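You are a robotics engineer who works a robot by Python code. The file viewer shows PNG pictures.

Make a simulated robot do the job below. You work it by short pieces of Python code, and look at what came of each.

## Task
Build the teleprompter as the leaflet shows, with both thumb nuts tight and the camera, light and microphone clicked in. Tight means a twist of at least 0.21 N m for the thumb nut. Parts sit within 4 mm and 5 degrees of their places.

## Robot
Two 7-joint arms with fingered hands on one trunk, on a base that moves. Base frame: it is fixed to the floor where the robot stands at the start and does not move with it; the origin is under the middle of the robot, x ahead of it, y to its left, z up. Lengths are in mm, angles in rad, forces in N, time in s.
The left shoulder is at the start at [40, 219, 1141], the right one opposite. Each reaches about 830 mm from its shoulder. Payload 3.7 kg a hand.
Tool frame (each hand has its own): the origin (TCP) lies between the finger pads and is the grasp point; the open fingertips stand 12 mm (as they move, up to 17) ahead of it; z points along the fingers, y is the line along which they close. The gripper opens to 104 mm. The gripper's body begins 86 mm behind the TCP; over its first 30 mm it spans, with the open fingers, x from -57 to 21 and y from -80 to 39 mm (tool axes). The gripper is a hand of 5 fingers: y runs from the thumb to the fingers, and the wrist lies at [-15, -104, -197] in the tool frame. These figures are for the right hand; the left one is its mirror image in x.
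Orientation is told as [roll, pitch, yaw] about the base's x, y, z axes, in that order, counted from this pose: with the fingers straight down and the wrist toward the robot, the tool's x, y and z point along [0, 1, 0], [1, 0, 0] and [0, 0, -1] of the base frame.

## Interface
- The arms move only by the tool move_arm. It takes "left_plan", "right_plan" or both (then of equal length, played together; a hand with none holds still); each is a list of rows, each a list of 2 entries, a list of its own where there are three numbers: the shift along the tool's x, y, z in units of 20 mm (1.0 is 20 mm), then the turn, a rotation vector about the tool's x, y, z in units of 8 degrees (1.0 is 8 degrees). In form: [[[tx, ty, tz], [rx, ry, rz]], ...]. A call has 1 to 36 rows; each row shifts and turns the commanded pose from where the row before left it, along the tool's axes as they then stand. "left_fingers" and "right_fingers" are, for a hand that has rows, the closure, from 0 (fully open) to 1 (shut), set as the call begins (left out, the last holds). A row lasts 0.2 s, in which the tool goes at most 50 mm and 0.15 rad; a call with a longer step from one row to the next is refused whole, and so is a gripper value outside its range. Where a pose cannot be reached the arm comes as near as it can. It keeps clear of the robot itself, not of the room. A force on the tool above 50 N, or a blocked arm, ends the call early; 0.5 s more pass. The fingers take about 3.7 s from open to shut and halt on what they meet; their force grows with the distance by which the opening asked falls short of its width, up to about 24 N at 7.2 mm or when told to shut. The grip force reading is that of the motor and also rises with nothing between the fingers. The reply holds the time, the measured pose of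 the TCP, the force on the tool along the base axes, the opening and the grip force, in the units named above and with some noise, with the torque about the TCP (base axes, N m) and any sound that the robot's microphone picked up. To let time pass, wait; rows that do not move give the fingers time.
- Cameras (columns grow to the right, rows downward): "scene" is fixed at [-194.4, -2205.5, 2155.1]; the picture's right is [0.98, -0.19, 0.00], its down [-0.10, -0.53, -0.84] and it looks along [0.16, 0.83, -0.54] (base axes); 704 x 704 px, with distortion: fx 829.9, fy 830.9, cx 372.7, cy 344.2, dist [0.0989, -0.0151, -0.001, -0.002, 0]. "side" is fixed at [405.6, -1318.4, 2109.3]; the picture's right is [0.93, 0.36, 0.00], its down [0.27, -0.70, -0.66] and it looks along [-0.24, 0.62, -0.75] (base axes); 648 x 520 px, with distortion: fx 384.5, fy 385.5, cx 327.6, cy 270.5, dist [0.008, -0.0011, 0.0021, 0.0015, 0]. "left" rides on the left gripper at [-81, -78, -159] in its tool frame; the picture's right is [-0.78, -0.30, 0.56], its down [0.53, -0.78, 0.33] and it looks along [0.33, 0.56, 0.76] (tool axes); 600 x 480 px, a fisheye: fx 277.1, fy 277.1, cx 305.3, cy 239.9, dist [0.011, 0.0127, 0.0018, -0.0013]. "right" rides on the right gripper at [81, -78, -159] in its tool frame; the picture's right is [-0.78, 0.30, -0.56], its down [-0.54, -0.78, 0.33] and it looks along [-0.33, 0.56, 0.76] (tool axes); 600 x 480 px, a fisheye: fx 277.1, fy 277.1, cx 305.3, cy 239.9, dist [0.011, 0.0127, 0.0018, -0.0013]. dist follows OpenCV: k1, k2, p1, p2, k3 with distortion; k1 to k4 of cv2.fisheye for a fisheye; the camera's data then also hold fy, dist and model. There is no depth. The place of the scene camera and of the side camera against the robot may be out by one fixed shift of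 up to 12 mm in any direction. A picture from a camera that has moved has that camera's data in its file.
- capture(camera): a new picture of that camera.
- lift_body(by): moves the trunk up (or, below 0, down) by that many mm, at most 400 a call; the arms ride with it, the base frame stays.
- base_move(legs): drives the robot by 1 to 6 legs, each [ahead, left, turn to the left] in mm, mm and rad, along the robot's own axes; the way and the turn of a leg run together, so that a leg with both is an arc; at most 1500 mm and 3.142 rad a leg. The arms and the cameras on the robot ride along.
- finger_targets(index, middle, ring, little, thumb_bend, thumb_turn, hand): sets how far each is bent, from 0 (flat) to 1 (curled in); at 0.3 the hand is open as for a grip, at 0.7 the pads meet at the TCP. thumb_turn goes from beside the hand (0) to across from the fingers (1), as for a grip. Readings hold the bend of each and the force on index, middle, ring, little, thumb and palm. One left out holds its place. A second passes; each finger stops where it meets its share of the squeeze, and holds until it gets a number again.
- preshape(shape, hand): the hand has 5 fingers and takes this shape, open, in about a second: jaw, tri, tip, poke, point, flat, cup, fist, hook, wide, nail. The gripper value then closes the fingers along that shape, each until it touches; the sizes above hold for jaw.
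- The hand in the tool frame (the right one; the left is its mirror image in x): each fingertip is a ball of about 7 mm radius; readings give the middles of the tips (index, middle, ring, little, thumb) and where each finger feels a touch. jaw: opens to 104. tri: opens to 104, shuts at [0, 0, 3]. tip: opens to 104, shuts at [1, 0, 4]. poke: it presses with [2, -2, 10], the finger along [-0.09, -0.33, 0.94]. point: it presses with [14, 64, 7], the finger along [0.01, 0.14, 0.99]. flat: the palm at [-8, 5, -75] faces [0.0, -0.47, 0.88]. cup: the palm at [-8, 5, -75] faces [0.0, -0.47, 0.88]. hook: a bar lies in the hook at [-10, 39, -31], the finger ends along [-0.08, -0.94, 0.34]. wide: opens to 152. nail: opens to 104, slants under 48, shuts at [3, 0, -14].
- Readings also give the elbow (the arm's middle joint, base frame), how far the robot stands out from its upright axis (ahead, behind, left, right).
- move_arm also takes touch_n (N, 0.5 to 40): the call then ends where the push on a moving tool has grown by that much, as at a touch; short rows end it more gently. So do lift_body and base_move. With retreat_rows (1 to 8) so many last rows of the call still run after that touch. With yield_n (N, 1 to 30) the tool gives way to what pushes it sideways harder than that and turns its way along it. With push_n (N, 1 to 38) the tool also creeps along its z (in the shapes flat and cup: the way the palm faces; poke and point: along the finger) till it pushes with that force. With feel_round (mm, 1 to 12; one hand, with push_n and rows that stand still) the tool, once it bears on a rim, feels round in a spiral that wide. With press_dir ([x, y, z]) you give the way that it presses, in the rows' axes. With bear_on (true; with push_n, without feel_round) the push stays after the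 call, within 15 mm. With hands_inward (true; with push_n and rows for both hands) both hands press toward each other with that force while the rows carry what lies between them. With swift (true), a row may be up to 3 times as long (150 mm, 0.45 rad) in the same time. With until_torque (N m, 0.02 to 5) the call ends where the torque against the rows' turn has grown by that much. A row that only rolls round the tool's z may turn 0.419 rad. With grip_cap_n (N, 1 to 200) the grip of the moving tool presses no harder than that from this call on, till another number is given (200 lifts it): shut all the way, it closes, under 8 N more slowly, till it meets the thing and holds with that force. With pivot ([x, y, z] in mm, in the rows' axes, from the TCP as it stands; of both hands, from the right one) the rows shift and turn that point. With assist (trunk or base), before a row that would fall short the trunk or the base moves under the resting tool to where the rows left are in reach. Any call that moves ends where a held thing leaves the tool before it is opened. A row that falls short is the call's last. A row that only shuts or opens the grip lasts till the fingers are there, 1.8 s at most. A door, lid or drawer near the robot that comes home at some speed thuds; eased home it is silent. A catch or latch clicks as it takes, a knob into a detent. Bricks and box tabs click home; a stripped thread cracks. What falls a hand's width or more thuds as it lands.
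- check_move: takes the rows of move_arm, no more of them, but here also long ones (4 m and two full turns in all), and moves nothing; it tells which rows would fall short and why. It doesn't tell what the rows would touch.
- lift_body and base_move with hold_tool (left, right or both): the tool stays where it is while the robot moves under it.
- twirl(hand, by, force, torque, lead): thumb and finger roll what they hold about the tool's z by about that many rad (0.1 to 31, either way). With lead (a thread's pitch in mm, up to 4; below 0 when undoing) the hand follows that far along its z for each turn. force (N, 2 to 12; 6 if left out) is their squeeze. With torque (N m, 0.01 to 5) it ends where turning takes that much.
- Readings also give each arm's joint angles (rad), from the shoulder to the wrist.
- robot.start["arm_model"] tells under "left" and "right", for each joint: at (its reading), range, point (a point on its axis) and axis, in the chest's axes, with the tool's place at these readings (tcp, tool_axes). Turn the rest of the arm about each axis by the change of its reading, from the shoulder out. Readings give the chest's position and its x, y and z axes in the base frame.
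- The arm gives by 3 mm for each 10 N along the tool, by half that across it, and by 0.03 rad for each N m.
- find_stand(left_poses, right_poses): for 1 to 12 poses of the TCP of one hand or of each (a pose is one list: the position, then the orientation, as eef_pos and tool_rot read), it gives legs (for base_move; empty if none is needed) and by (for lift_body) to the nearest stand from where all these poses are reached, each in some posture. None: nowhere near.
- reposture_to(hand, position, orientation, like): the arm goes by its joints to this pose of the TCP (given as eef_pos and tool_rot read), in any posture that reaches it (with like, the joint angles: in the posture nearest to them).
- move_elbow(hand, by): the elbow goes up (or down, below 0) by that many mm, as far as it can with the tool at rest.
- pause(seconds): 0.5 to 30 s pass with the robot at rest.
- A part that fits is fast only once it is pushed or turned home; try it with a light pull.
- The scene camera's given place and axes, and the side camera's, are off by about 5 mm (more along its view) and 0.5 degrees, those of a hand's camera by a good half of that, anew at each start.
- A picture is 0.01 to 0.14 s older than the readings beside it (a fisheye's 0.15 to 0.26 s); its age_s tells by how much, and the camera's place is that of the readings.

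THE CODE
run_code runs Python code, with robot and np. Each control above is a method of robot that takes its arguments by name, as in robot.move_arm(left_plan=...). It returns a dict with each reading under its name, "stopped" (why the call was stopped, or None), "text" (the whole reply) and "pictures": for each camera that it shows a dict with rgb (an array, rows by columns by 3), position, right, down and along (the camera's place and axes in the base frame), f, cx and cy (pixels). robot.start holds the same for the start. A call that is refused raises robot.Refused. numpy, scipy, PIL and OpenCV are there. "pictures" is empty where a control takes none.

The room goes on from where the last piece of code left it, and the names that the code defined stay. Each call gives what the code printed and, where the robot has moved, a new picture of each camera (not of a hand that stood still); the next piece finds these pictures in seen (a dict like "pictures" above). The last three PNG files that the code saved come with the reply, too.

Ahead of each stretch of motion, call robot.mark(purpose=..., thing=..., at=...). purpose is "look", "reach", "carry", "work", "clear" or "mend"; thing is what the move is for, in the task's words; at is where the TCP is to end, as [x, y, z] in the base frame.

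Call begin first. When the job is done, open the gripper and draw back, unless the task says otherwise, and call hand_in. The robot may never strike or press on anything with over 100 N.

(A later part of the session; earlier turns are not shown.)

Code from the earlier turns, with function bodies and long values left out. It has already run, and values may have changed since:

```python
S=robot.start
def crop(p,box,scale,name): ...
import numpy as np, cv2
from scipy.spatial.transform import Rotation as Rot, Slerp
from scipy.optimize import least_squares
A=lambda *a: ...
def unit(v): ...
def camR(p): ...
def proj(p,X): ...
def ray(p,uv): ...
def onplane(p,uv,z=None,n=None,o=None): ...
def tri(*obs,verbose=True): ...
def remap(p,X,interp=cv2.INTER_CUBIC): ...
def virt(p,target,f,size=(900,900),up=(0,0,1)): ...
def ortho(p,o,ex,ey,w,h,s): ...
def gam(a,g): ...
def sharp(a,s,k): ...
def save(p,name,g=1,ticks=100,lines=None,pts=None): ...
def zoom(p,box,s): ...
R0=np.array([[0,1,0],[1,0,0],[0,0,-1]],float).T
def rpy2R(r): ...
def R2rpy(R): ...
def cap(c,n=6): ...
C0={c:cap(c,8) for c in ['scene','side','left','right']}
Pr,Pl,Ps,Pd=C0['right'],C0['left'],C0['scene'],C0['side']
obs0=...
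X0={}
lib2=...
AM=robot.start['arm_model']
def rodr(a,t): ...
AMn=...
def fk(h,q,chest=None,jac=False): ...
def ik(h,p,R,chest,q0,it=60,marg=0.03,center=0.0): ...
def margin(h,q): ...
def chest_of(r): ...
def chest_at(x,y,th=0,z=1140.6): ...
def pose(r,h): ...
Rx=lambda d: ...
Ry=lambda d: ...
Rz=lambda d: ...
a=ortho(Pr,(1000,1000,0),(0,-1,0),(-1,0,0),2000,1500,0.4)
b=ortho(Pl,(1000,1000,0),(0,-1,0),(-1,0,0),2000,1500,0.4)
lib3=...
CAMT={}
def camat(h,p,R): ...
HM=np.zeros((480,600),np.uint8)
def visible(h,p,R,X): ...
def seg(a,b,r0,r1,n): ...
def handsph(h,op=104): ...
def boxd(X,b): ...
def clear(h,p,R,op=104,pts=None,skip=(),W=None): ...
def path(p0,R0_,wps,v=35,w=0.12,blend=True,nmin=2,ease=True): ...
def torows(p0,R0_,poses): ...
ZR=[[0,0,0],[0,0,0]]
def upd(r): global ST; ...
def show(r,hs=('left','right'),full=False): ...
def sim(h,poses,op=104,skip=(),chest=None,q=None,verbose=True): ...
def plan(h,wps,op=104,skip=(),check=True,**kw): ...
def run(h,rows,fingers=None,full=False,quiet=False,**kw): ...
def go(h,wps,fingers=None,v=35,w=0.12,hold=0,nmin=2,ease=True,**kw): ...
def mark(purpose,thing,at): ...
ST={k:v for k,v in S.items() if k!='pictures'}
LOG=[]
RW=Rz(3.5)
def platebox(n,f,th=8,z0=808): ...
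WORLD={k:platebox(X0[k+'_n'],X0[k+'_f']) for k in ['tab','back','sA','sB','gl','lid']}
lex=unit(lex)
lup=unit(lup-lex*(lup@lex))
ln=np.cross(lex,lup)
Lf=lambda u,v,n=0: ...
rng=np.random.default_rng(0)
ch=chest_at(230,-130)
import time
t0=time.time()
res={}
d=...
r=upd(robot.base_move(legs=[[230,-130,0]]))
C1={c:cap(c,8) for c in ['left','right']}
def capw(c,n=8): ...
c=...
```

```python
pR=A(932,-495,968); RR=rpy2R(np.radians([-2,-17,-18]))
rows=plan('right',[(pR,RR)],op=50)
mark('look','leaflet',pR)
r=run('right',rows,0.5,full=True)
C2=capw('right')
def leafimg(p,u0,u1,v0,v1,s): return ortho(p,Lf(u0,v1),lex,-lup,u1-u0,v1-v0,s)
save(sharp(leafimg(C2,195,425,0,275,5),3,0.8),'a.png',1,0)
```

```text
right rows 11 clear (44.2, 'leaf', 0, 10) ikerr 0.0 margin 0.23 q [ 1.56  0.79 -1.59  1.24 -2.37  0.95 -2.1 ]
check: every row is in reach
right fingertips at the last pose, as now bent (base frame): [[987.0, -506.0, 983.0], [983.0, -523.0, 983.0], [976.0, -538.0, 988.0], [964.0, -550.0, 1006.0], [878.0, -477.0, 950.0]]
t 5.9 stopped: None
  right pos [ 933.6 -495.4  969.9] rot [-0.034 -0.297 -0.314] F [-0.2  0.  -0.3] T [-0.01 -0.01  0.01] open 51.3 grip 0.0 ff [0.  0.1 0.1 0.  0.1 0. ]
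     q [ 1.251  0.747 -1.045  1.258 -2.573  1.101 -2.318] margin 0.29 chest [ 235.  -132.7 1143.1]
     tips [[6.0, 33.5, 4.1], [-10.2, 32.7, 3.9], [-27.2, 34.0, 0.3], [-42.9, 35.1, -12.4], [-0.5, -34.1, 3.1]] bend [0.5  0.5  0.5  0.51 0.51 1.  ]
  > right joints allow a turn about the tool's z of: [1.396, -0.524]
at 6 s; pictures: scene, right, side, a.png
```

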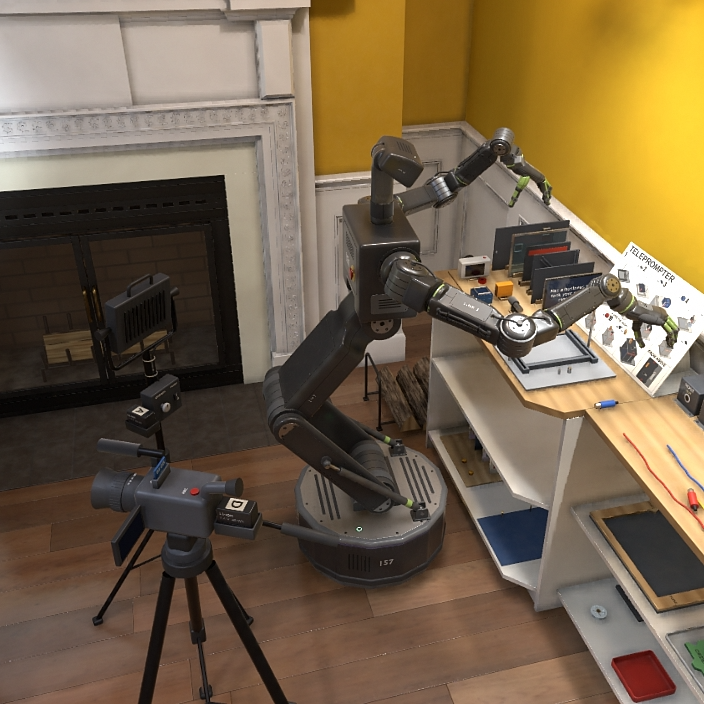

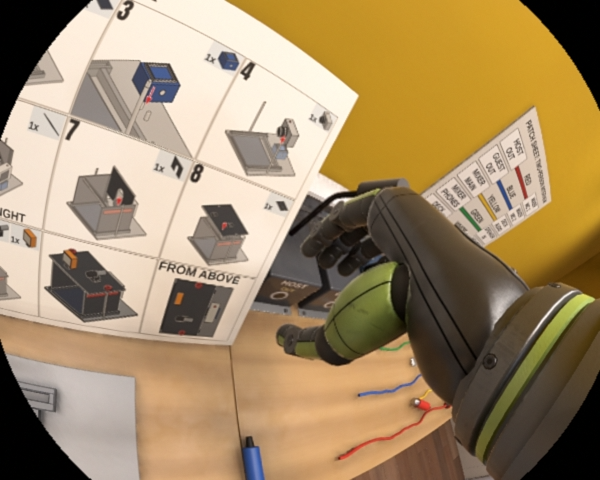

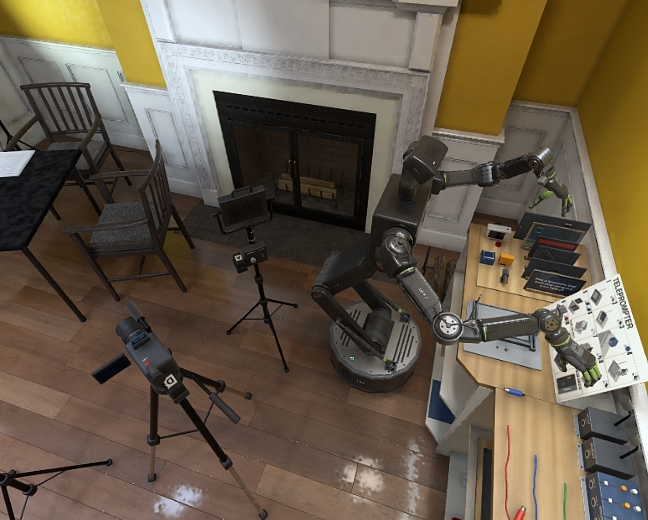

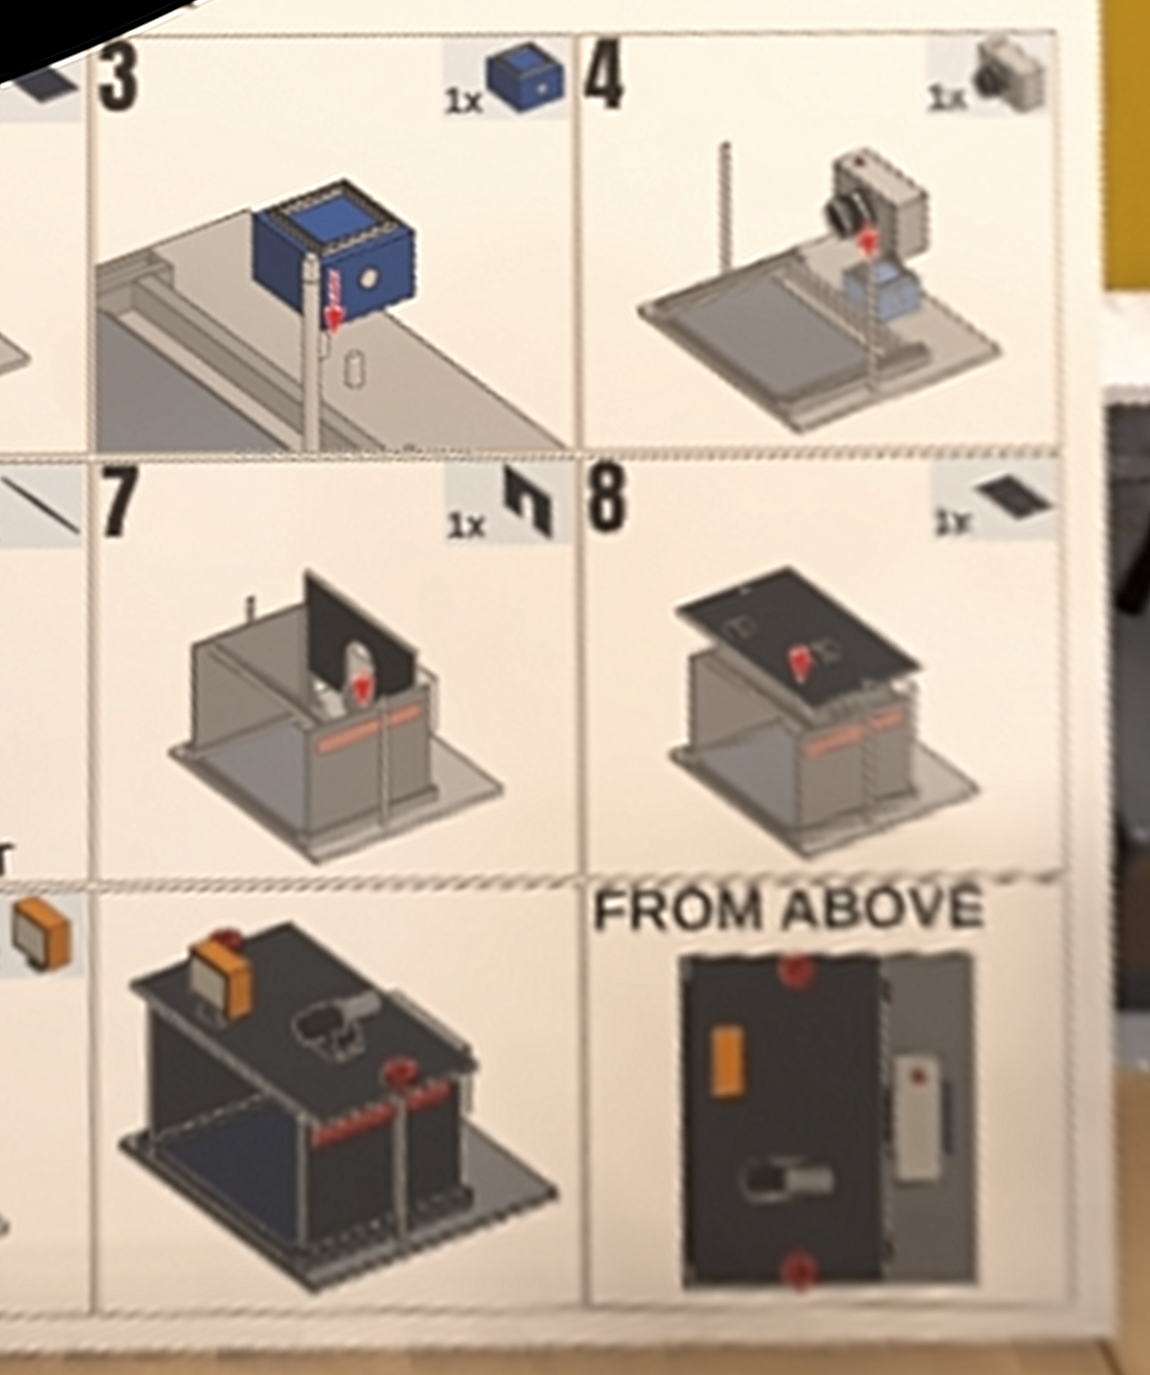

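```python
pL=A(928,-322,980); RL=rpy2R(np.radians([-2,-15,-8]))
rows=plan('right',[(pL,RL)],op=50)
poses=path(*pose(ST,'right'),[(pL,RL)])
w_,e_,m_,q_=sim('right',poses,50)
if w_[0]>20:
    mark('look','leaflet',pL)
    r=run('right',rows)
    C3=capw('right')
    save(sharp(leafimg(C3,-5,225,0,275,5),3,0.8),'a.png',1,0)
```

```text
right rows 7 clear (36.8, 'leaf', 0, 6) ikerr 0.0 margin 0.33 q [ 1.56  0.55 -1.56  1.33 -2.38  1.1  -2.03]
check: every row is in reach
right fingertips at the last pose, as now bent (base frame): [[959.0, -320.0, 984.0], [957.0, -337.0, 984.0], [954.0, -352.0, 989.0], [950.0, -367.0, 1002.0], [894.0, -317.0, 967.0]]
right rows 7 clear (36.8, 'leaf', 0, 6) ikerr 0.0 margin 0.33 q [ 1.56  0.55 -1.56  1.33 -2.38  1.1  -2.03]
t 8.4 stopped: None
  right pos [ 925.7 -318.3  980.2] rot [-0.04  -0.261 -0.145] F [0.3 0.5 0.4] T [-0.02  0.02  0.  ] open 51.3 grip 0.2 ff [0.  0.1 0.  0.  0.  0. ]
     q [ 1.318  0.497 -1.119  1.344 -2.601  1.274 -2.234] margin 0.26 chest [ 233.8 -132.5 1138.7]
  > right joints allow a turn about the tool's z of: [1.396, -0.524]
at 8 s; pictures: scene, right, side, a.png
```

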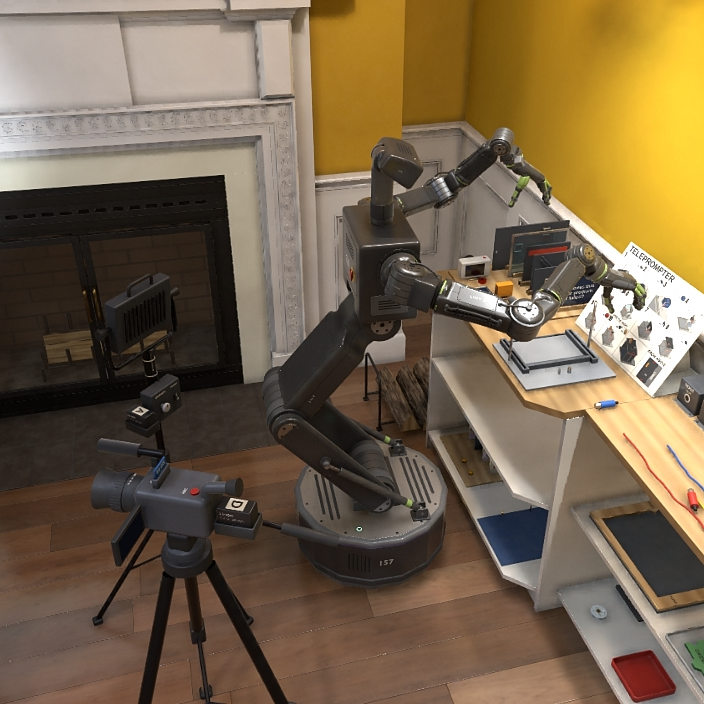

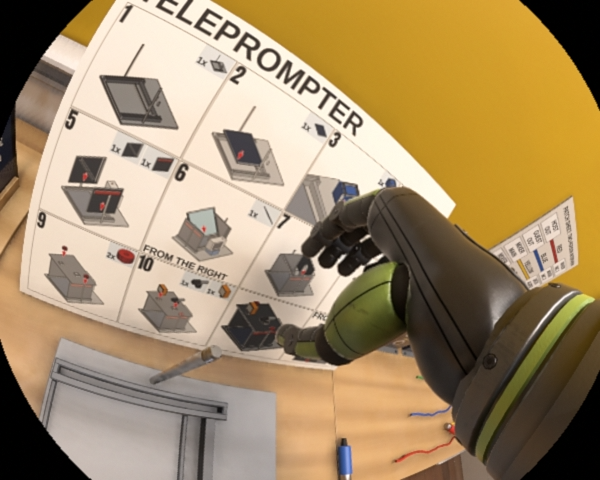

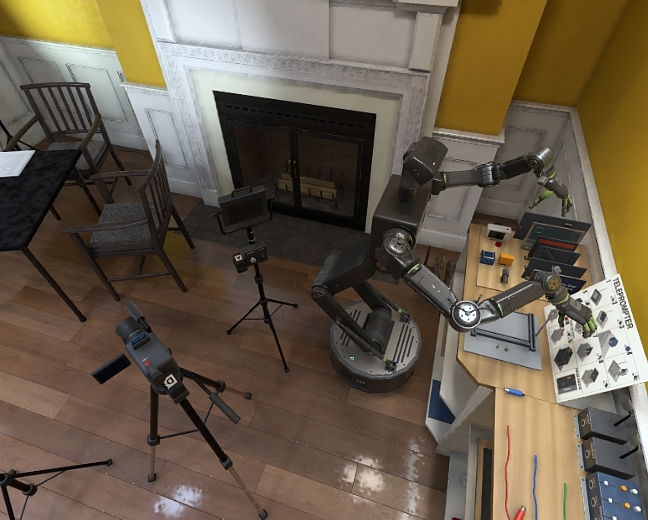

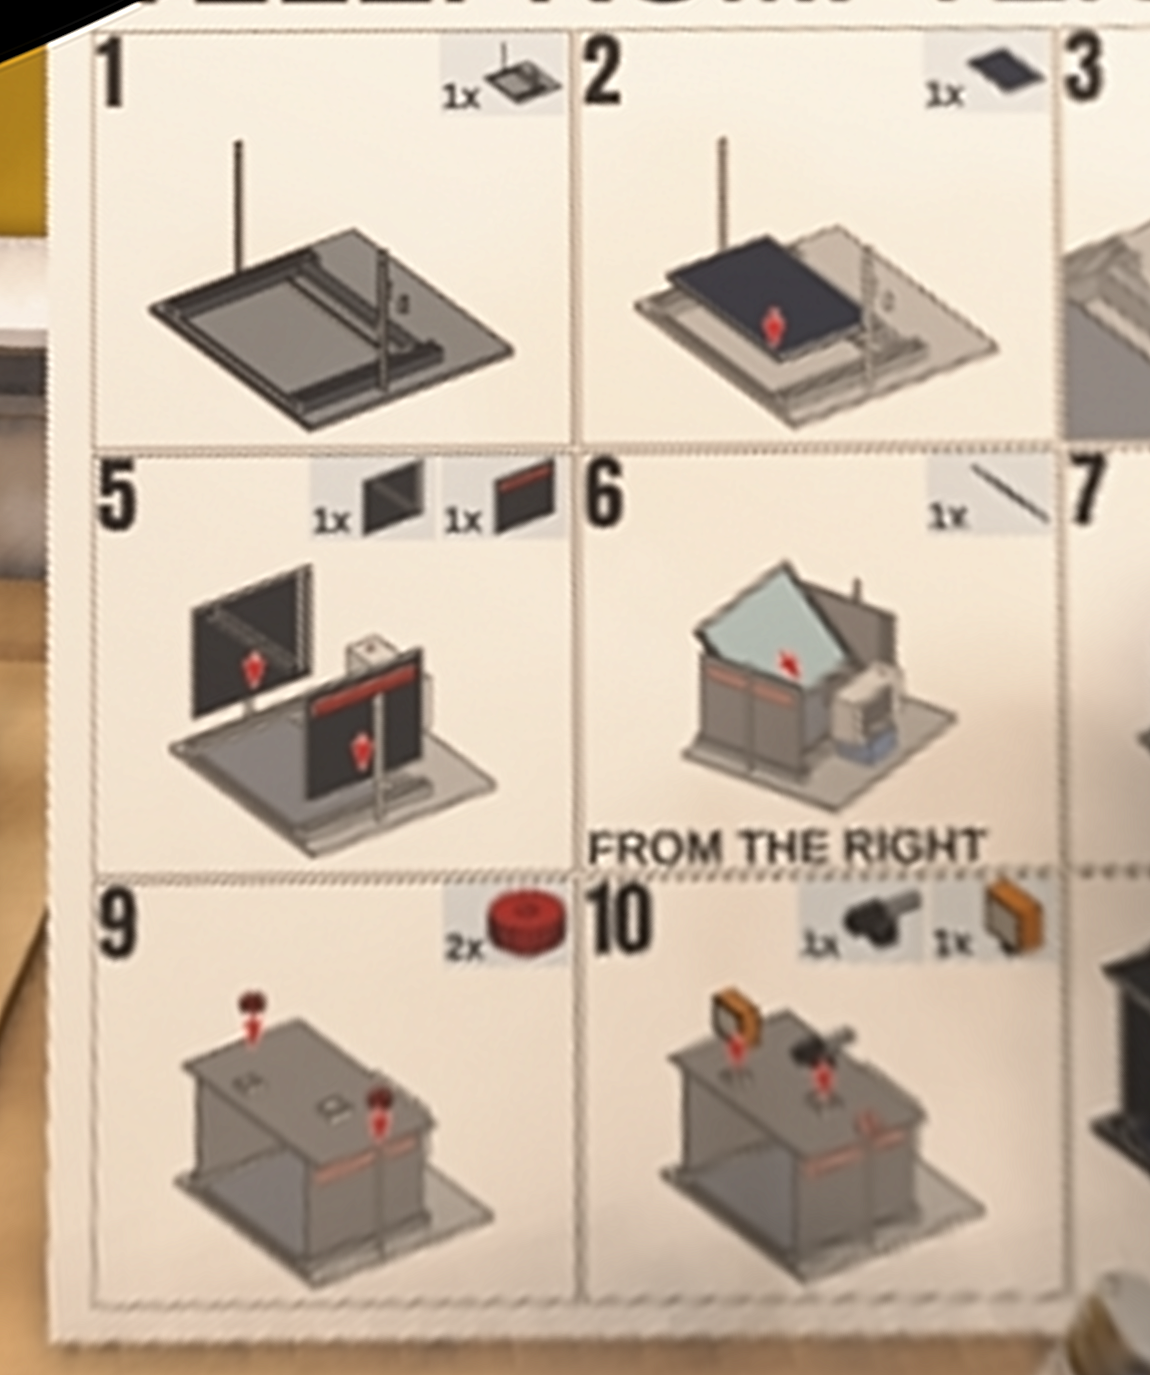

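```python
def toolfromcam(p,h):
    R=camR(p).T@CAMT[h][1]; return p['position']-R@CAMT[h][0],R
for C in (C1['right'],C2,C3):
    p,R=toolfromcam(C,'right'); print(p,R2rpy(R),C['tool'][0],R2rpy(C['tool'][1]))
for i in range(4):
    p,R=toolfromcam(robot.capture(camera='right')['pictures']['right'],'right'); print(p,R2rpy(R))
print(open('now.json').read()[:1500])
for r in LOG:
    p,R,_=fk('right',r['right_joint angles'],chest_of(r)); print(p-r['right_eef_pos'],R2rpy(R)-r['right_tool_rot'])
print(robot.check_move(right_plan=[ZR])['text'])
p,R=pose(ST,'right'); print(A(ST['right_fingertips'])@R.T+p)
print(CAMT)
save(zoom(C3,(20,320,300,480),4),'a.png',1.0)
save(zoom(C1['right'],(60,190,280,420),5),'b.png',1.0)
save(zoom(C1['left'],(290,150,530,420),4),'c.png',0.7)
```

```text
[ 743.942 -350.039 1122.392] [0.002 0.003 0.001] [ 743.5 -350.1 1123.9] [0.001 0.004 0.002]
[ 932.666 -497.555  968.283] [-0.033 -0.297 -0.314] [ 933.6 -495.4  969.9] [-0.034 -0.297 -0.314]
[ 927.046 -320.102  979.101] [-0.037 -0.261 -0.145] [ 925.7 -318.3  980.2] [-0.04  -0.261 -0.145]
[ 927.046 -320.102  979.101] [-0.037 -0.261 -0.145]
[ 927.046 -320.102  979.101] [-0.037 -0.261 -0.145]
[ 927.046 -320.102  979.101] [-0.037 -0.261 -0.145]
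[ 927.046 -320.102  979.101] [-0.037 -0.261 -0.145]
{"scene": "pics/075_scene", "right": "pics/075_right", "left": "pics/075_left", "side": "pics/075_side"}
[-3.071  0.987  0.662] [-0.    -0.003  0.   ]
[-1.648 -0.264  2.456] [ 0.002 -0.003 -0.001]
[-2.143 -0.762  1.739] [ 0.001 -0.003  0.002]
every row is in reach
right fingertips at the last pose, as now bent (base frame): [[959.0, -320.0, 984.0], [957.0, -337.0, 984.0], [954.0, -352.0, 989.0], [950.0, -367.0, 1002.0], [894.0, -317.0, 967.0]]
[[ 959.676 -317.368  984.655]
 [ 956.357 -333.234  985.267]
 [ 954.074 -349.922  989.735]
 [ 949.532 -364.599 1002.885]
 [ 893.796 -314.271  968.427]]
{'left': (array([ -80.2  ,  -78.319, -159.644]), array([[-0.776, -0.294,  0.558],
       [ 0.535, -0.776,  0.334],
       [ 0.335,  0.557,  0.76 ]])), 'right': (array([  80.66 ,  -78.419, -159.563]), array([[-0.775,  0.296, -0.558],
       [-0.536, -0.776,  0.333],
       [-0.334,  0.557,  0.76 ]]))}
at 8 s; pictures: scene, side, a.png, b.png, c.png
```

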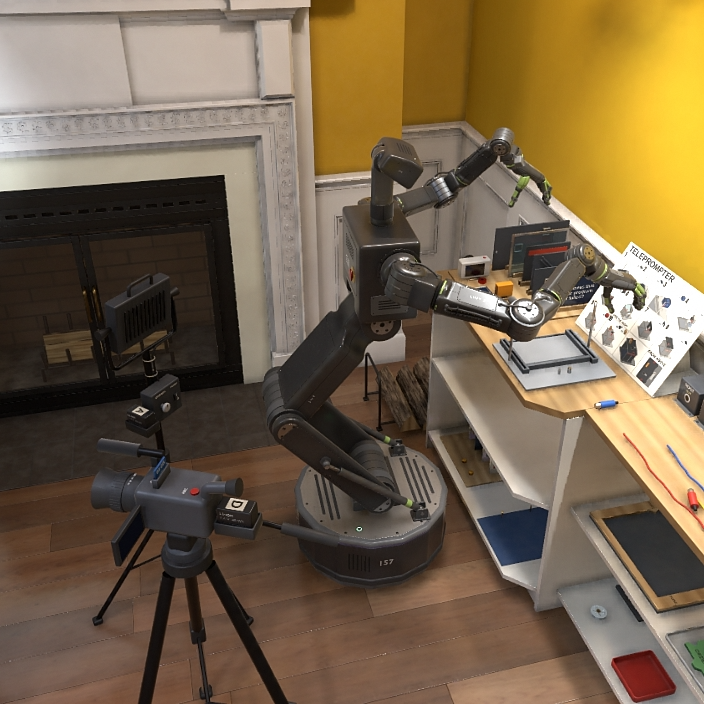

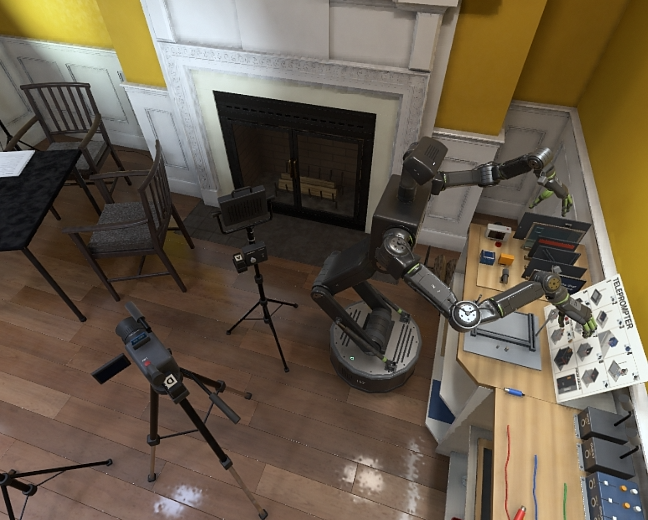

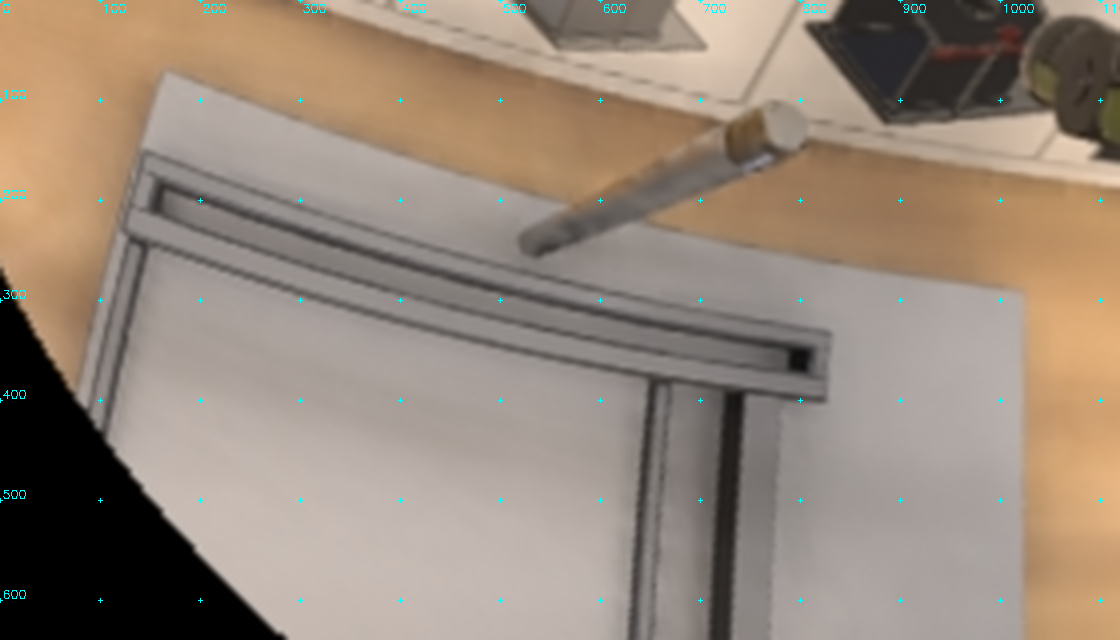

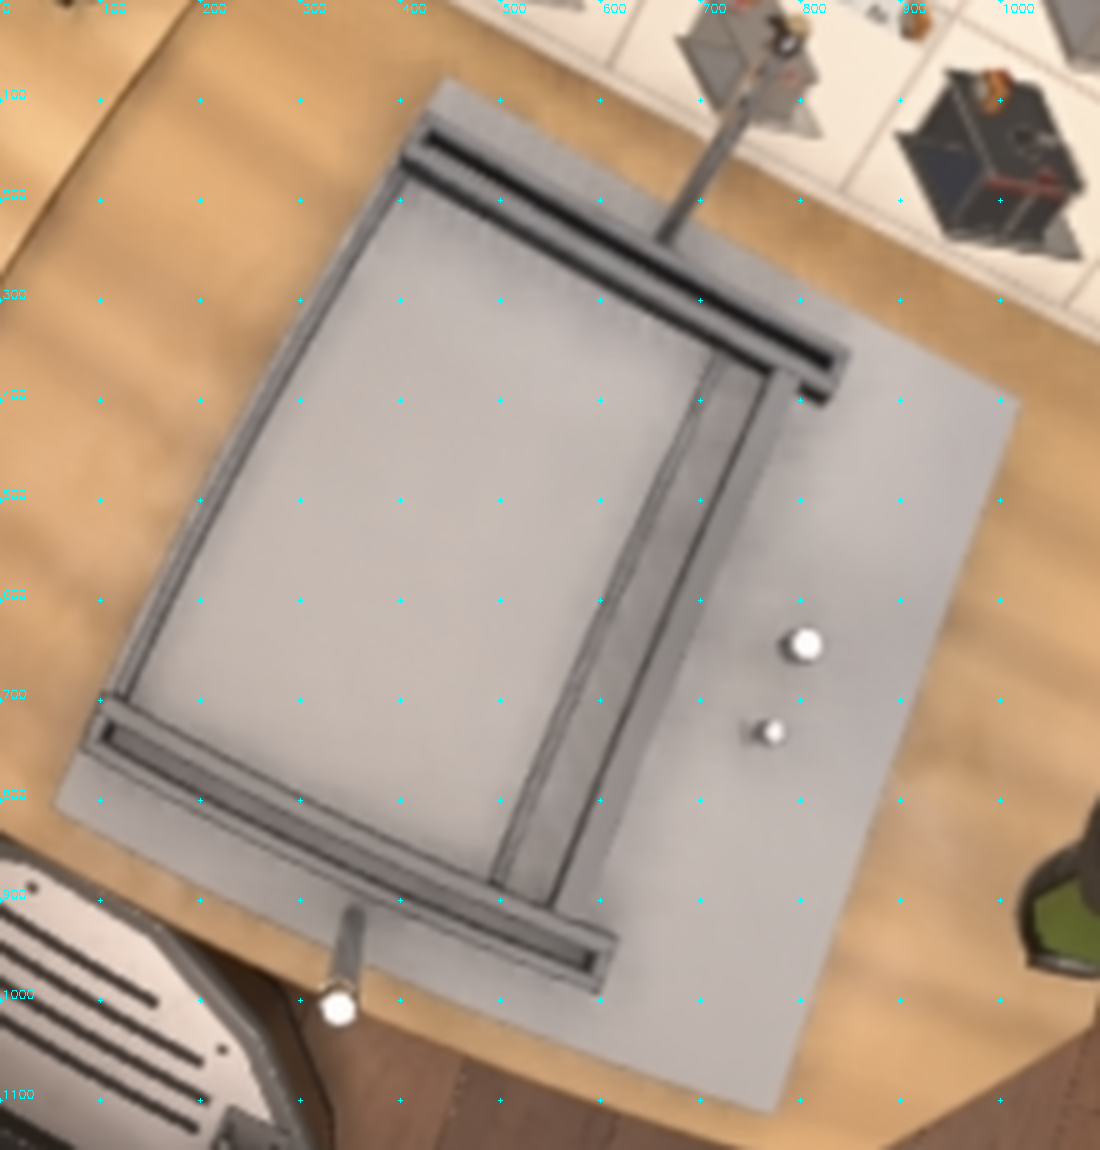

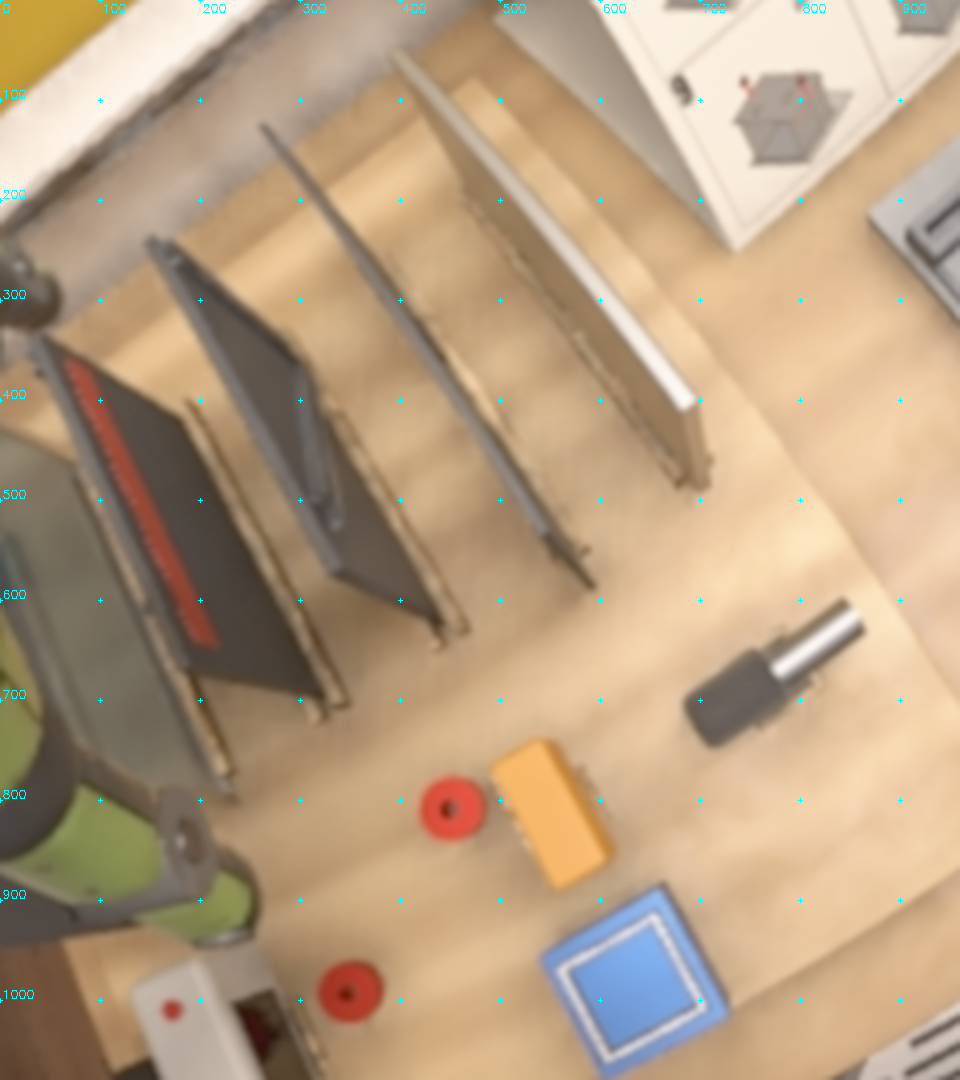

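```python
lib4=r'''
def raw(z,uv,p):
    return A((uv[0]-z['cx'])/z['f']*p['f']+p['cx'],(uv[1]-z['cy'])/z['fy']*p['fy']+p['cy'])
def applyc(p,c):
    q=dict(p); nom=p.get('nom') or (p['position'],camR(p)); q['nom']=nom
    q['position']=nom[0]+nom[1].T@c[:3]
    M=Rot.from_rotvec(c[3:6]).as_matrix()@nom[1]; q['right'],q['down'],q['along']=M
    return q
def fix(p): return applyc(p,CAL[p['cam']])
def V(n): return fix(VIEWS[n])
def addobs(view,z,d):
    for k,uv in d.items():
        if z['model']==VIEWS[view]['model'] and np.allclose(z['dist'],VIEWS[view]['dist']): u=raw(z,uv,VIEWS[view])
        else: u=proj(z['src'],z['position']+100*ray(z,uv))
        OBS.setdefault(k,{})[view]=u
def vv(view,target,f,size=(900,900),up=(0,0,1)):
    p=V(view); q=virt(p,target,f,size,up); q['src']={k:v for k,v in p.items() if k not in('rgb','ims')}; return q
def snap(name,c,n=8):
    p=cap(c,n); del p['ims']; p['cam']=c
    if c in('left','right'):
        p['tool']=toolfromcam(p,c); p['read']=pose(ST,c); p['tips']=A(ST[c+'_fingertips'])
    VIEWS[name]=p; return fix(p)
def cur(h):
    return toolfromcam(robot.capture(camera=h)['pictures'][h],h)
def BA(verbose=True):
    from scipy.sparse import lil_matrix
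    cams=list(CAL); keys=[k for k in OBS if len(OBS[k])>=2]
    for k in keys:
        if k not in PT: PT[k]=tri(*[(V(v),u) for v,u in OBS[k].items()],verbose=False)
    byv={}
    for i,k in enumerate(keys):
        for v,u in OBS[k].items(): byv.setdefault(v,[]).append((i,u,0.3 if k.startswith('lf') else 0.4))
    byv={v:(np.array([a[0] for a in L]),np.array([a[1] for a in L]),np.array([a[2] for a in L])) for v,L in byv.items()}
    sc=A(1,1,1,1e-3,1e-3,1e-3)
    def f(x,det=False):
        c={n:x[6*i:6*i+6]*sc for i,n in enumerate(cams)}; X=x[6*len(cams):].reshape(-1,3); out=[]; D={}
        for v,(idx,uv,s) in byv.items():
            e=proj(applyc(VIEWS[v],c[VIEWS[v]['cam']]),X[idx])-uv; D[v]=e; out.append((e/s[:,None]).ravel())
        for n in cams: out.append(c[n]/(A(2.5,2.5,3,.005,.005,.005) if n in('left','right') else A(10,10,15,.01,.01,.01)))
        for v,Xk,uv,s in KNOWN: out.append((proj(applyc(VIEWS[v],c[VIEWS[v]['cam']]),Xk)-uv)/s)
        for fn in CONS: out.append(np.atleast_1d(fn(lambda k:X[keys.index(k)])))
        return D if det else np.concatenate(out)
    x0=np.r_[np.concatenate([CAL[n]/sc for n in cams]),np.concatenate([PT[k] for k in keys])]
    s=least_squares(f,x0,loss='soft_l1',f_scale=1.5,max_nfev=30)
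    cov=np.sqrt(np.diag(np.linalg.pinv(s.jac.T@s.jac)))
    for i,n in enumerate(cams):
        CAL[n]=s.x[6*i:6*i+6]*sc
        if verbose: print(n,s.x[6*i:6*i+6].round(2),'+-',cov[6*i:6*i+6].round(2))
    for i,k in enumerate(keys): PT[k]=s.x[6*len(cams)+3*i:][:3]
    if verbose:
        for v,e in f(s.x,True).items():
            n=np.linalg.norm(e,axis=1); print(v,len(e),'rms',np.sqrt((n**2).mean()).round(2),[(keys[byv[v][0][j]],e[j].round(1).tolist()) for j in np.where(n>1.2)[0]])
'''
open('lib4.py','w').write(lib4); exec(lib4)
Mr=(CAMT['right'][1]+CAMT['left'][1]*np.array([[1,-1,-1],[-1,1,1],[-1,1,1]]))/2; u,s_,vt=np.linalg.svd(Mr); Mr=u@vt
print(Mr)
CAMT={'right':(A(80.8,-78.3,-159.3),Mr),'left':(A(-80.8,-78.3,-159.3),Mr*np.array([[1,-1,-1],[-1,1,1],[-1,1,1]]))}
VIEWS={'r0':C0['right'],'l0':C0['left'],'s0':C0['scene'],'d0':C0['side'],'r1':C1['right'],'l1':C1['left'],'r2':C2,'r3':C3}
for k,p in VIEWS.items():
    p['cam']={'r':'right','l':'left','s':'scene','d':'side'}[k[0]]; p.pop('ims',None)
    if k[0] in 'rl': p['read']=p['tool']; p['tool']=toolfromcam(p,p['cam'])
CAL={c:np.zeros(6) for c in ['right','left','scene','side']}; OBS={}; PT={}; KNOWN=[]; CONS=[]
def which(z):
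    for k,p in VIEWS.items():
        if np.allclose(p['position'],z['position']): return k
for k,o in obs0.items():
    for z,uv in o: addobs(which(z),z,{k:uv})
addobs('r3',zoom(C3,(20,320,300,480),4),{'base_fr':(164,70),'base_br':(1024,292),'rod2top':(786,127),'gF_fo':(143,150),'gF_ro':(830,332)})
addobs('r1',zoom(C1['right'],(60,190,280,420),5),{'base_fr':(446,74),'base_br':(1021,402),'base_bl':(773,1113),'base_fl':(51,804),'rod1top':(338,1008),'pegbig':(806,644),'pegsm':(773,732),'gF_ro':(850,351),'gF_fo':(428,115)})
addobs('l1',zoom(C1['left'],(290,150,530,420),4),{'base_fr':(869,215),'leaf_bl':(736,251),'tab_n':(688,405),'tab_f':(394,52),'back_f':(263,125),'back_n':(549,535),'sA_f':(150,239),'sA_n':(338,571),'sB_f':(35,335),'sB_n':(186,666),'camdot':(172,1010),'nut1':(347,993),'nut2':(450,809)})
# leaflet patches matched automatically
def leafmatch(views,ref_of):
    n=0
    cs=[(12+103*i+du,262-85*j-dv) for i in range(4) for j in range(3) for du,dv in [(8,10),(50,52),(88,10)]]
    for (u,v) in cs:
        ref=ref_of(u); hw=17; s=3
        key='lf%d_%d'%(u,v); OBS[key]={ref:proj(V(ref),Lf(u,v))}
        for w in views:
            if w==ref: continue
            p=V(w); G=np.array([Lf(u+a,v+b) for a in(-22,0,22) for b in (-22,0,22)])
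            if p['cam'] in('left','right'):
                if not visible(p['cam'],*p['tool'],G).all(): continue
            else:
                q=proj(p,G)
                if q[:,0].max()>p['rgb'].shape[1]-1: continue
            res=np.linalg.norm(proj(p,Lf(u+1,v))-proj(p,Lf(u,v)))
            T=cv2.cvtColor(leafimg(V(ref),u-hw-8,u+hw+8,v-hw-8,v+hw+8,s),cv2.COLOR_RGB2GRAY).astype(np.float32)
            T=cv2.GaussianBlur(T,(0,0),max(0.5,0.7*s/res if res<0.9 else 1))[8*s:-8*s,8*s:-8*s]
            m=12; I=cv2.cvtColor(leafimg(p,u-hw-m,u+hw+m,v-hw-m,v+hw+m,s),cv2.COLOR_RGB2GRAY).astype(np.float32)
            c=cv2.matchTemplate(I,T,cv2.TM_CCOEFF_NORMED); j,i=np.unravel_index(c.argmax(),c.shape)
            if c.max()<0.88 or min(i,j)==0 or max(i,j)==c.shape[0]-1: continue
            di=(c[j,i-1]-c[j,i+1])/(2*(c[j,i-1]-2*c[j,i]+c[j,i+1])); dj=(c[j-1,i]-c[j+1,i])/(2*(c[j-1,i]-2*c[j,i]+c[j+1,i]))
            OBS[key][w]=proj(p,Lf(u+(i+di)/s-m,v-((j+dj)/s-m))); n+=1
        PT.pop(key,None)
    return n
print(leafmatch(['r0','l0','r1','l1','r2','r3','d0'],lambda u:'r3' if u<215 else 'r2'))
t0=time.time(); BA(); print(time.time()-t0)
for k in PT:
    if not k.startswith('lf'): print(k,PT[k].round(1))
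```

```text
[[-0.776  0.295 -0.558]
 [-0.535 -0.776  0.333]
 [-0.335  0.557  0.76 ]]
116
right [-2.54  0.07 -1.52  7.52  2.36 -6.99] +- [0.71 1.28 1.09 0.46 0.74 0.86]
left [-3.35 -1.33  2.16 -0.25  2.68 -7.36] +- [1.67 0.91 0.8  0.96 1.54 0.71]
scene [-11.87  -9.77 -16.4   -0.87 -10.08  -6.54] +- [5.77 6.77 5.69 2.36 2.28 2.28]
side [ -2.28 -11.74  -3.52  -1.95   0.23 -12.31] +- [4.41 4.46 2.77 2.14 2.57 2.1 ]
r0 49 rms 0.39 [('sA_f', [1.0, -1.2])]
l0 38 rms 0.49 [('tab_f', [-0.3, -1.4]), ('sB_n', [1.7, 0.1])]
s0 24 rms 0.4 []
d0 46 rms 0.33 []
r1 36 rms 0.24 []
r3 25 rms 0.14 []
l1 36 rms 0.34 []
r2 18 rms 0.08 []
2.440675735473633
base_fl [ 593.7 -179.9  812. ]
base_bl [ 608.  -427.6  812. ]
base_br [ 886.1 -412.3  811.7]
base_fr [ 871.8 -164.3  813.5]
rod1top [ 611.5 -279.5  976.1]
rod2top [ 866.5 -265.5  974.8]
rod1bot [ 611.8 -279.1  814.1]
pegbig [ 759.4 -371.7  827.6]
pegsm [ 727.3 -373.7  827.5]
mat [621.  -80.  809.6]
camdot [706.4 253.  884.5]
nut1 [686.1 201.6 828.5]
nut2 [742.3 128.1 828. ]
tab_n [810.1 -30.5 935.1]
tab_f [1005.8  -18.6  929.9]
back_n [797.4  31.9 940.5]
back_f [1008.7   45.   935.7]
sA_n [819.6  97.9 955.4]
sA_f [979.8 107.9 953.6]
sB_n [816.  162.  955.8]
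sB_f [975.3 170.1 954.8]
gl_n [787.9 224.  974.2]
gl_f [995.7 236.3 972.1]
lid_n [753.1 289.5 970.8]
lid_f [1025.5  301.1  972.7]
leaf_bl [ 896.6 -104.3  807.4]
leaf_tl [1046.6  -88.9 1067.2]
leaf_br [ 939.3 -521.3  805.9]
gF_fo [ 851.6 -168.   821.6]
gF_ro [ 860.6 -341.8  827.6]
at 8 s; pictures: none, as the robot has not moved
```

```python
CONS[:]=[lambda X:(X('base_fl')[2]-X('base_br')[2])/0.3,lambda X:(X('base_bl')[2]-X('base_fr')[2])/0.3,lambda X:(X('base_bl')[2]-X('base_fl')[2])/0.3,
 lambda X:(X('rod1top')[2]-X('rod2top')[2])/0.3,lambda X:(X('gF_fo')[2]-X('gF_ro')[2])/0.3]
BA()
for k in PT:
    if not k.startswith('lf'): print(k,PT[k].round(1),end='; ')
OA=(PT['rod1top']+PT['rod2top'])/2; OA[2]=0; RW=Rz(3.2)
W=lambda *a: OA+A(*a)@RW.T
iW=lambda X:(A(X)-OA)@RW
print()
for k in PT:
    if not k.startswith('lf'): print(k,iW(PT[k]).round(1),end='; ')
def top(view,a0,a1,b0,b1,z,s,g=1,grid=10,sh=0):
    """top view: right = -b, up = +a ; labels in assembly mm"""
    p=V(view) if isinstance(view,str) else view
    im=gam(ortho(p,W(a1,b1,z),-RW[:,1],-RW[:,0],b1-b0,a1-a0,s),g)
    if sh: im=sharp(im,s*0.8,sh)
    im=im.copy()
    for a in np.arange(np.ceil(a0/grid)*grid,a1+1,grid):
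        y=int(round((a1-a)*s)); cv2.putText(im,'%d'%a,(0,y+4),0,0.35,(0,255,255),1)
        for b in np.arange(np.ceil(b0/grid)*grid,b1+1,grid):
            x=int(round((b1-b)*s)); cv2.drawMarker(im,(x,y),(0,255,255),0,3,1)
    for b in np.arange(np.ceil(b0/grid)*grid,b1+1,grid): cv2.putText(im,'%d'%b,(int((b1-b)*s)-8,10),0,0.35,(0,255,255),1)
    return im
save(np.vstack([top(v,90,145,-90,115,825,6,sh=1) for v in ['r3','r1','l1']]),'a.png',1,0)
save(np.vstack([top(v,-145,-90,-90,115,825,6,sh=1) for v in ['r0','r1','d0']]),'b.png',1,0)
```

```text
right [-2.54  0.01 -1.54  7.51  2.33 -6.98] +- [0.7  1.28 1.09 0.46 0.73 0.84]
left [-3.46 -1.33  2.17 -0.25  2.58 -7.32] +- [1.67 0.91 0.8  0.96 1.52 0.71]
scene [-11.82 -10.07 -15.71  -0.8  -10.12  -6.48] +- [5.74 6.48 5.59 2.28 2.25 2.18]
side [ -2.08 -11.65  -3.45  -2.02   0.28 -12.28] +- [4.39 4.38 2.75 2.13 2.55 2.03]
r0 49 rms 0.4 [('sA_f', [1.0, -1.2])]
l0 38 rms 0.5 [('tab_f', [-0.3, -1.4]), ('sB_n', [1.7, 0.1])]
s0 24 rms 0.38 []
d0 46 rms 0.33 []
r1 36 rms 0.28 []
r3 25 rms 0.15 []
l1 36 rms 0.34 []
r2 18 rms 0.09 []
base_fl [ 593.7 -179.8  812.2]; base_bl [ 608.  -427.5  812.3]; base_br [ 886.  -412.1  812.2]; base_fr [ 872.1 -164.1  812.3]; rod1top [ 611.6 -279.6  975.4]; rod2top [ 866.3 -265.3  975.4]; rod1bot [ 611.8 -279.   814.3]; pegbig [ 759.4 -371.6  827.7]; pegsm [ 727.3 -373.6  827.6]; mat [621.  -80.  809.7]; camdot [706.4 253.  884.5]; nut1 [686.1 201.6 828.6]; nut2 [742.4 128.1 828.1]; tab_n [810.1 -30.4 935.1]; tab_f [1005.8  -18.5  930. ]; back_n [797.4  31.9 940.5]; back_f [1008.7   45.   935.7]; sA_n [819.6  98.  955.5]; sA_f [979.8 107.9 953.6]; sB_n [816.1 162.  955.9]; sB_f [975.3 170.1 954.8]; gl_n [788.  224.  974.2]; gl_f [995.7 236.4 972.2]; lid_n [753.2 289.6 970.8]; lid_f [1025.5  301.1  972.7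]; leaf_bl [ 896.6 -104.3  807.4]; leaf_tl [1046.6  -88.9 1067.3]; leaf_br [ 939.3 -521.2  806. ]; gF_fo [ 851.  -168.7  826.3]; gF_ro [ 861.  -342.3  826.3]; 
base_fl [-139.9  100.6  812.2]; base_bl [-139.4 -147.6  812.3]; base_br [ 139.  -147.7  812.2]; base_fr [139.  100.7 812.3]; rod1top [-127.6   -0.   975.4]; rod2top [127.6   0.  975.4]; rod1bot [-127.3    0.5  814.3]; pegbig [  14.9 -100.2  827.7]; pegsm [ -17.3 -100.4  827.6]; mat [-107.   198.7  809.7]; camdot [ -3.1 526.4 884.5]; nut1 [-26.3 476.3 828.6]; nut2 [ 25.8 399.7 828.1]; tab_n [ 84.6 237.6 935.1]; tab_f [280.6 238.6 930. ]; back_n [ 75.3 300.6 940.5]; back_f [287.  301.9 935.7]; sA_n [101.2 365.3 955.5]; sA_f [261.8 366.3 953.6]; sB_n [101.2 429.5 955.9]; sB_f [260.7 428.7 954.8]; gl_n [ 76.6 492.9 974.2]; gl_f [284.8 493.7 972.2]; lid_n [ 45.5 560.3 970.8]; lid_f [318.1 556.7 972.7]; leaf_bl [166.7 159.1 807.4]; leaf_tl [ 317.4  166.1 1067.3]; leaf_br [ 186.1 -259.6  806. ]; gF_fo [117.7  97.3 826.3]; gF_ro [117.9 -76.6 826.3];
at 8 s; pictures: a.png, b.png
```

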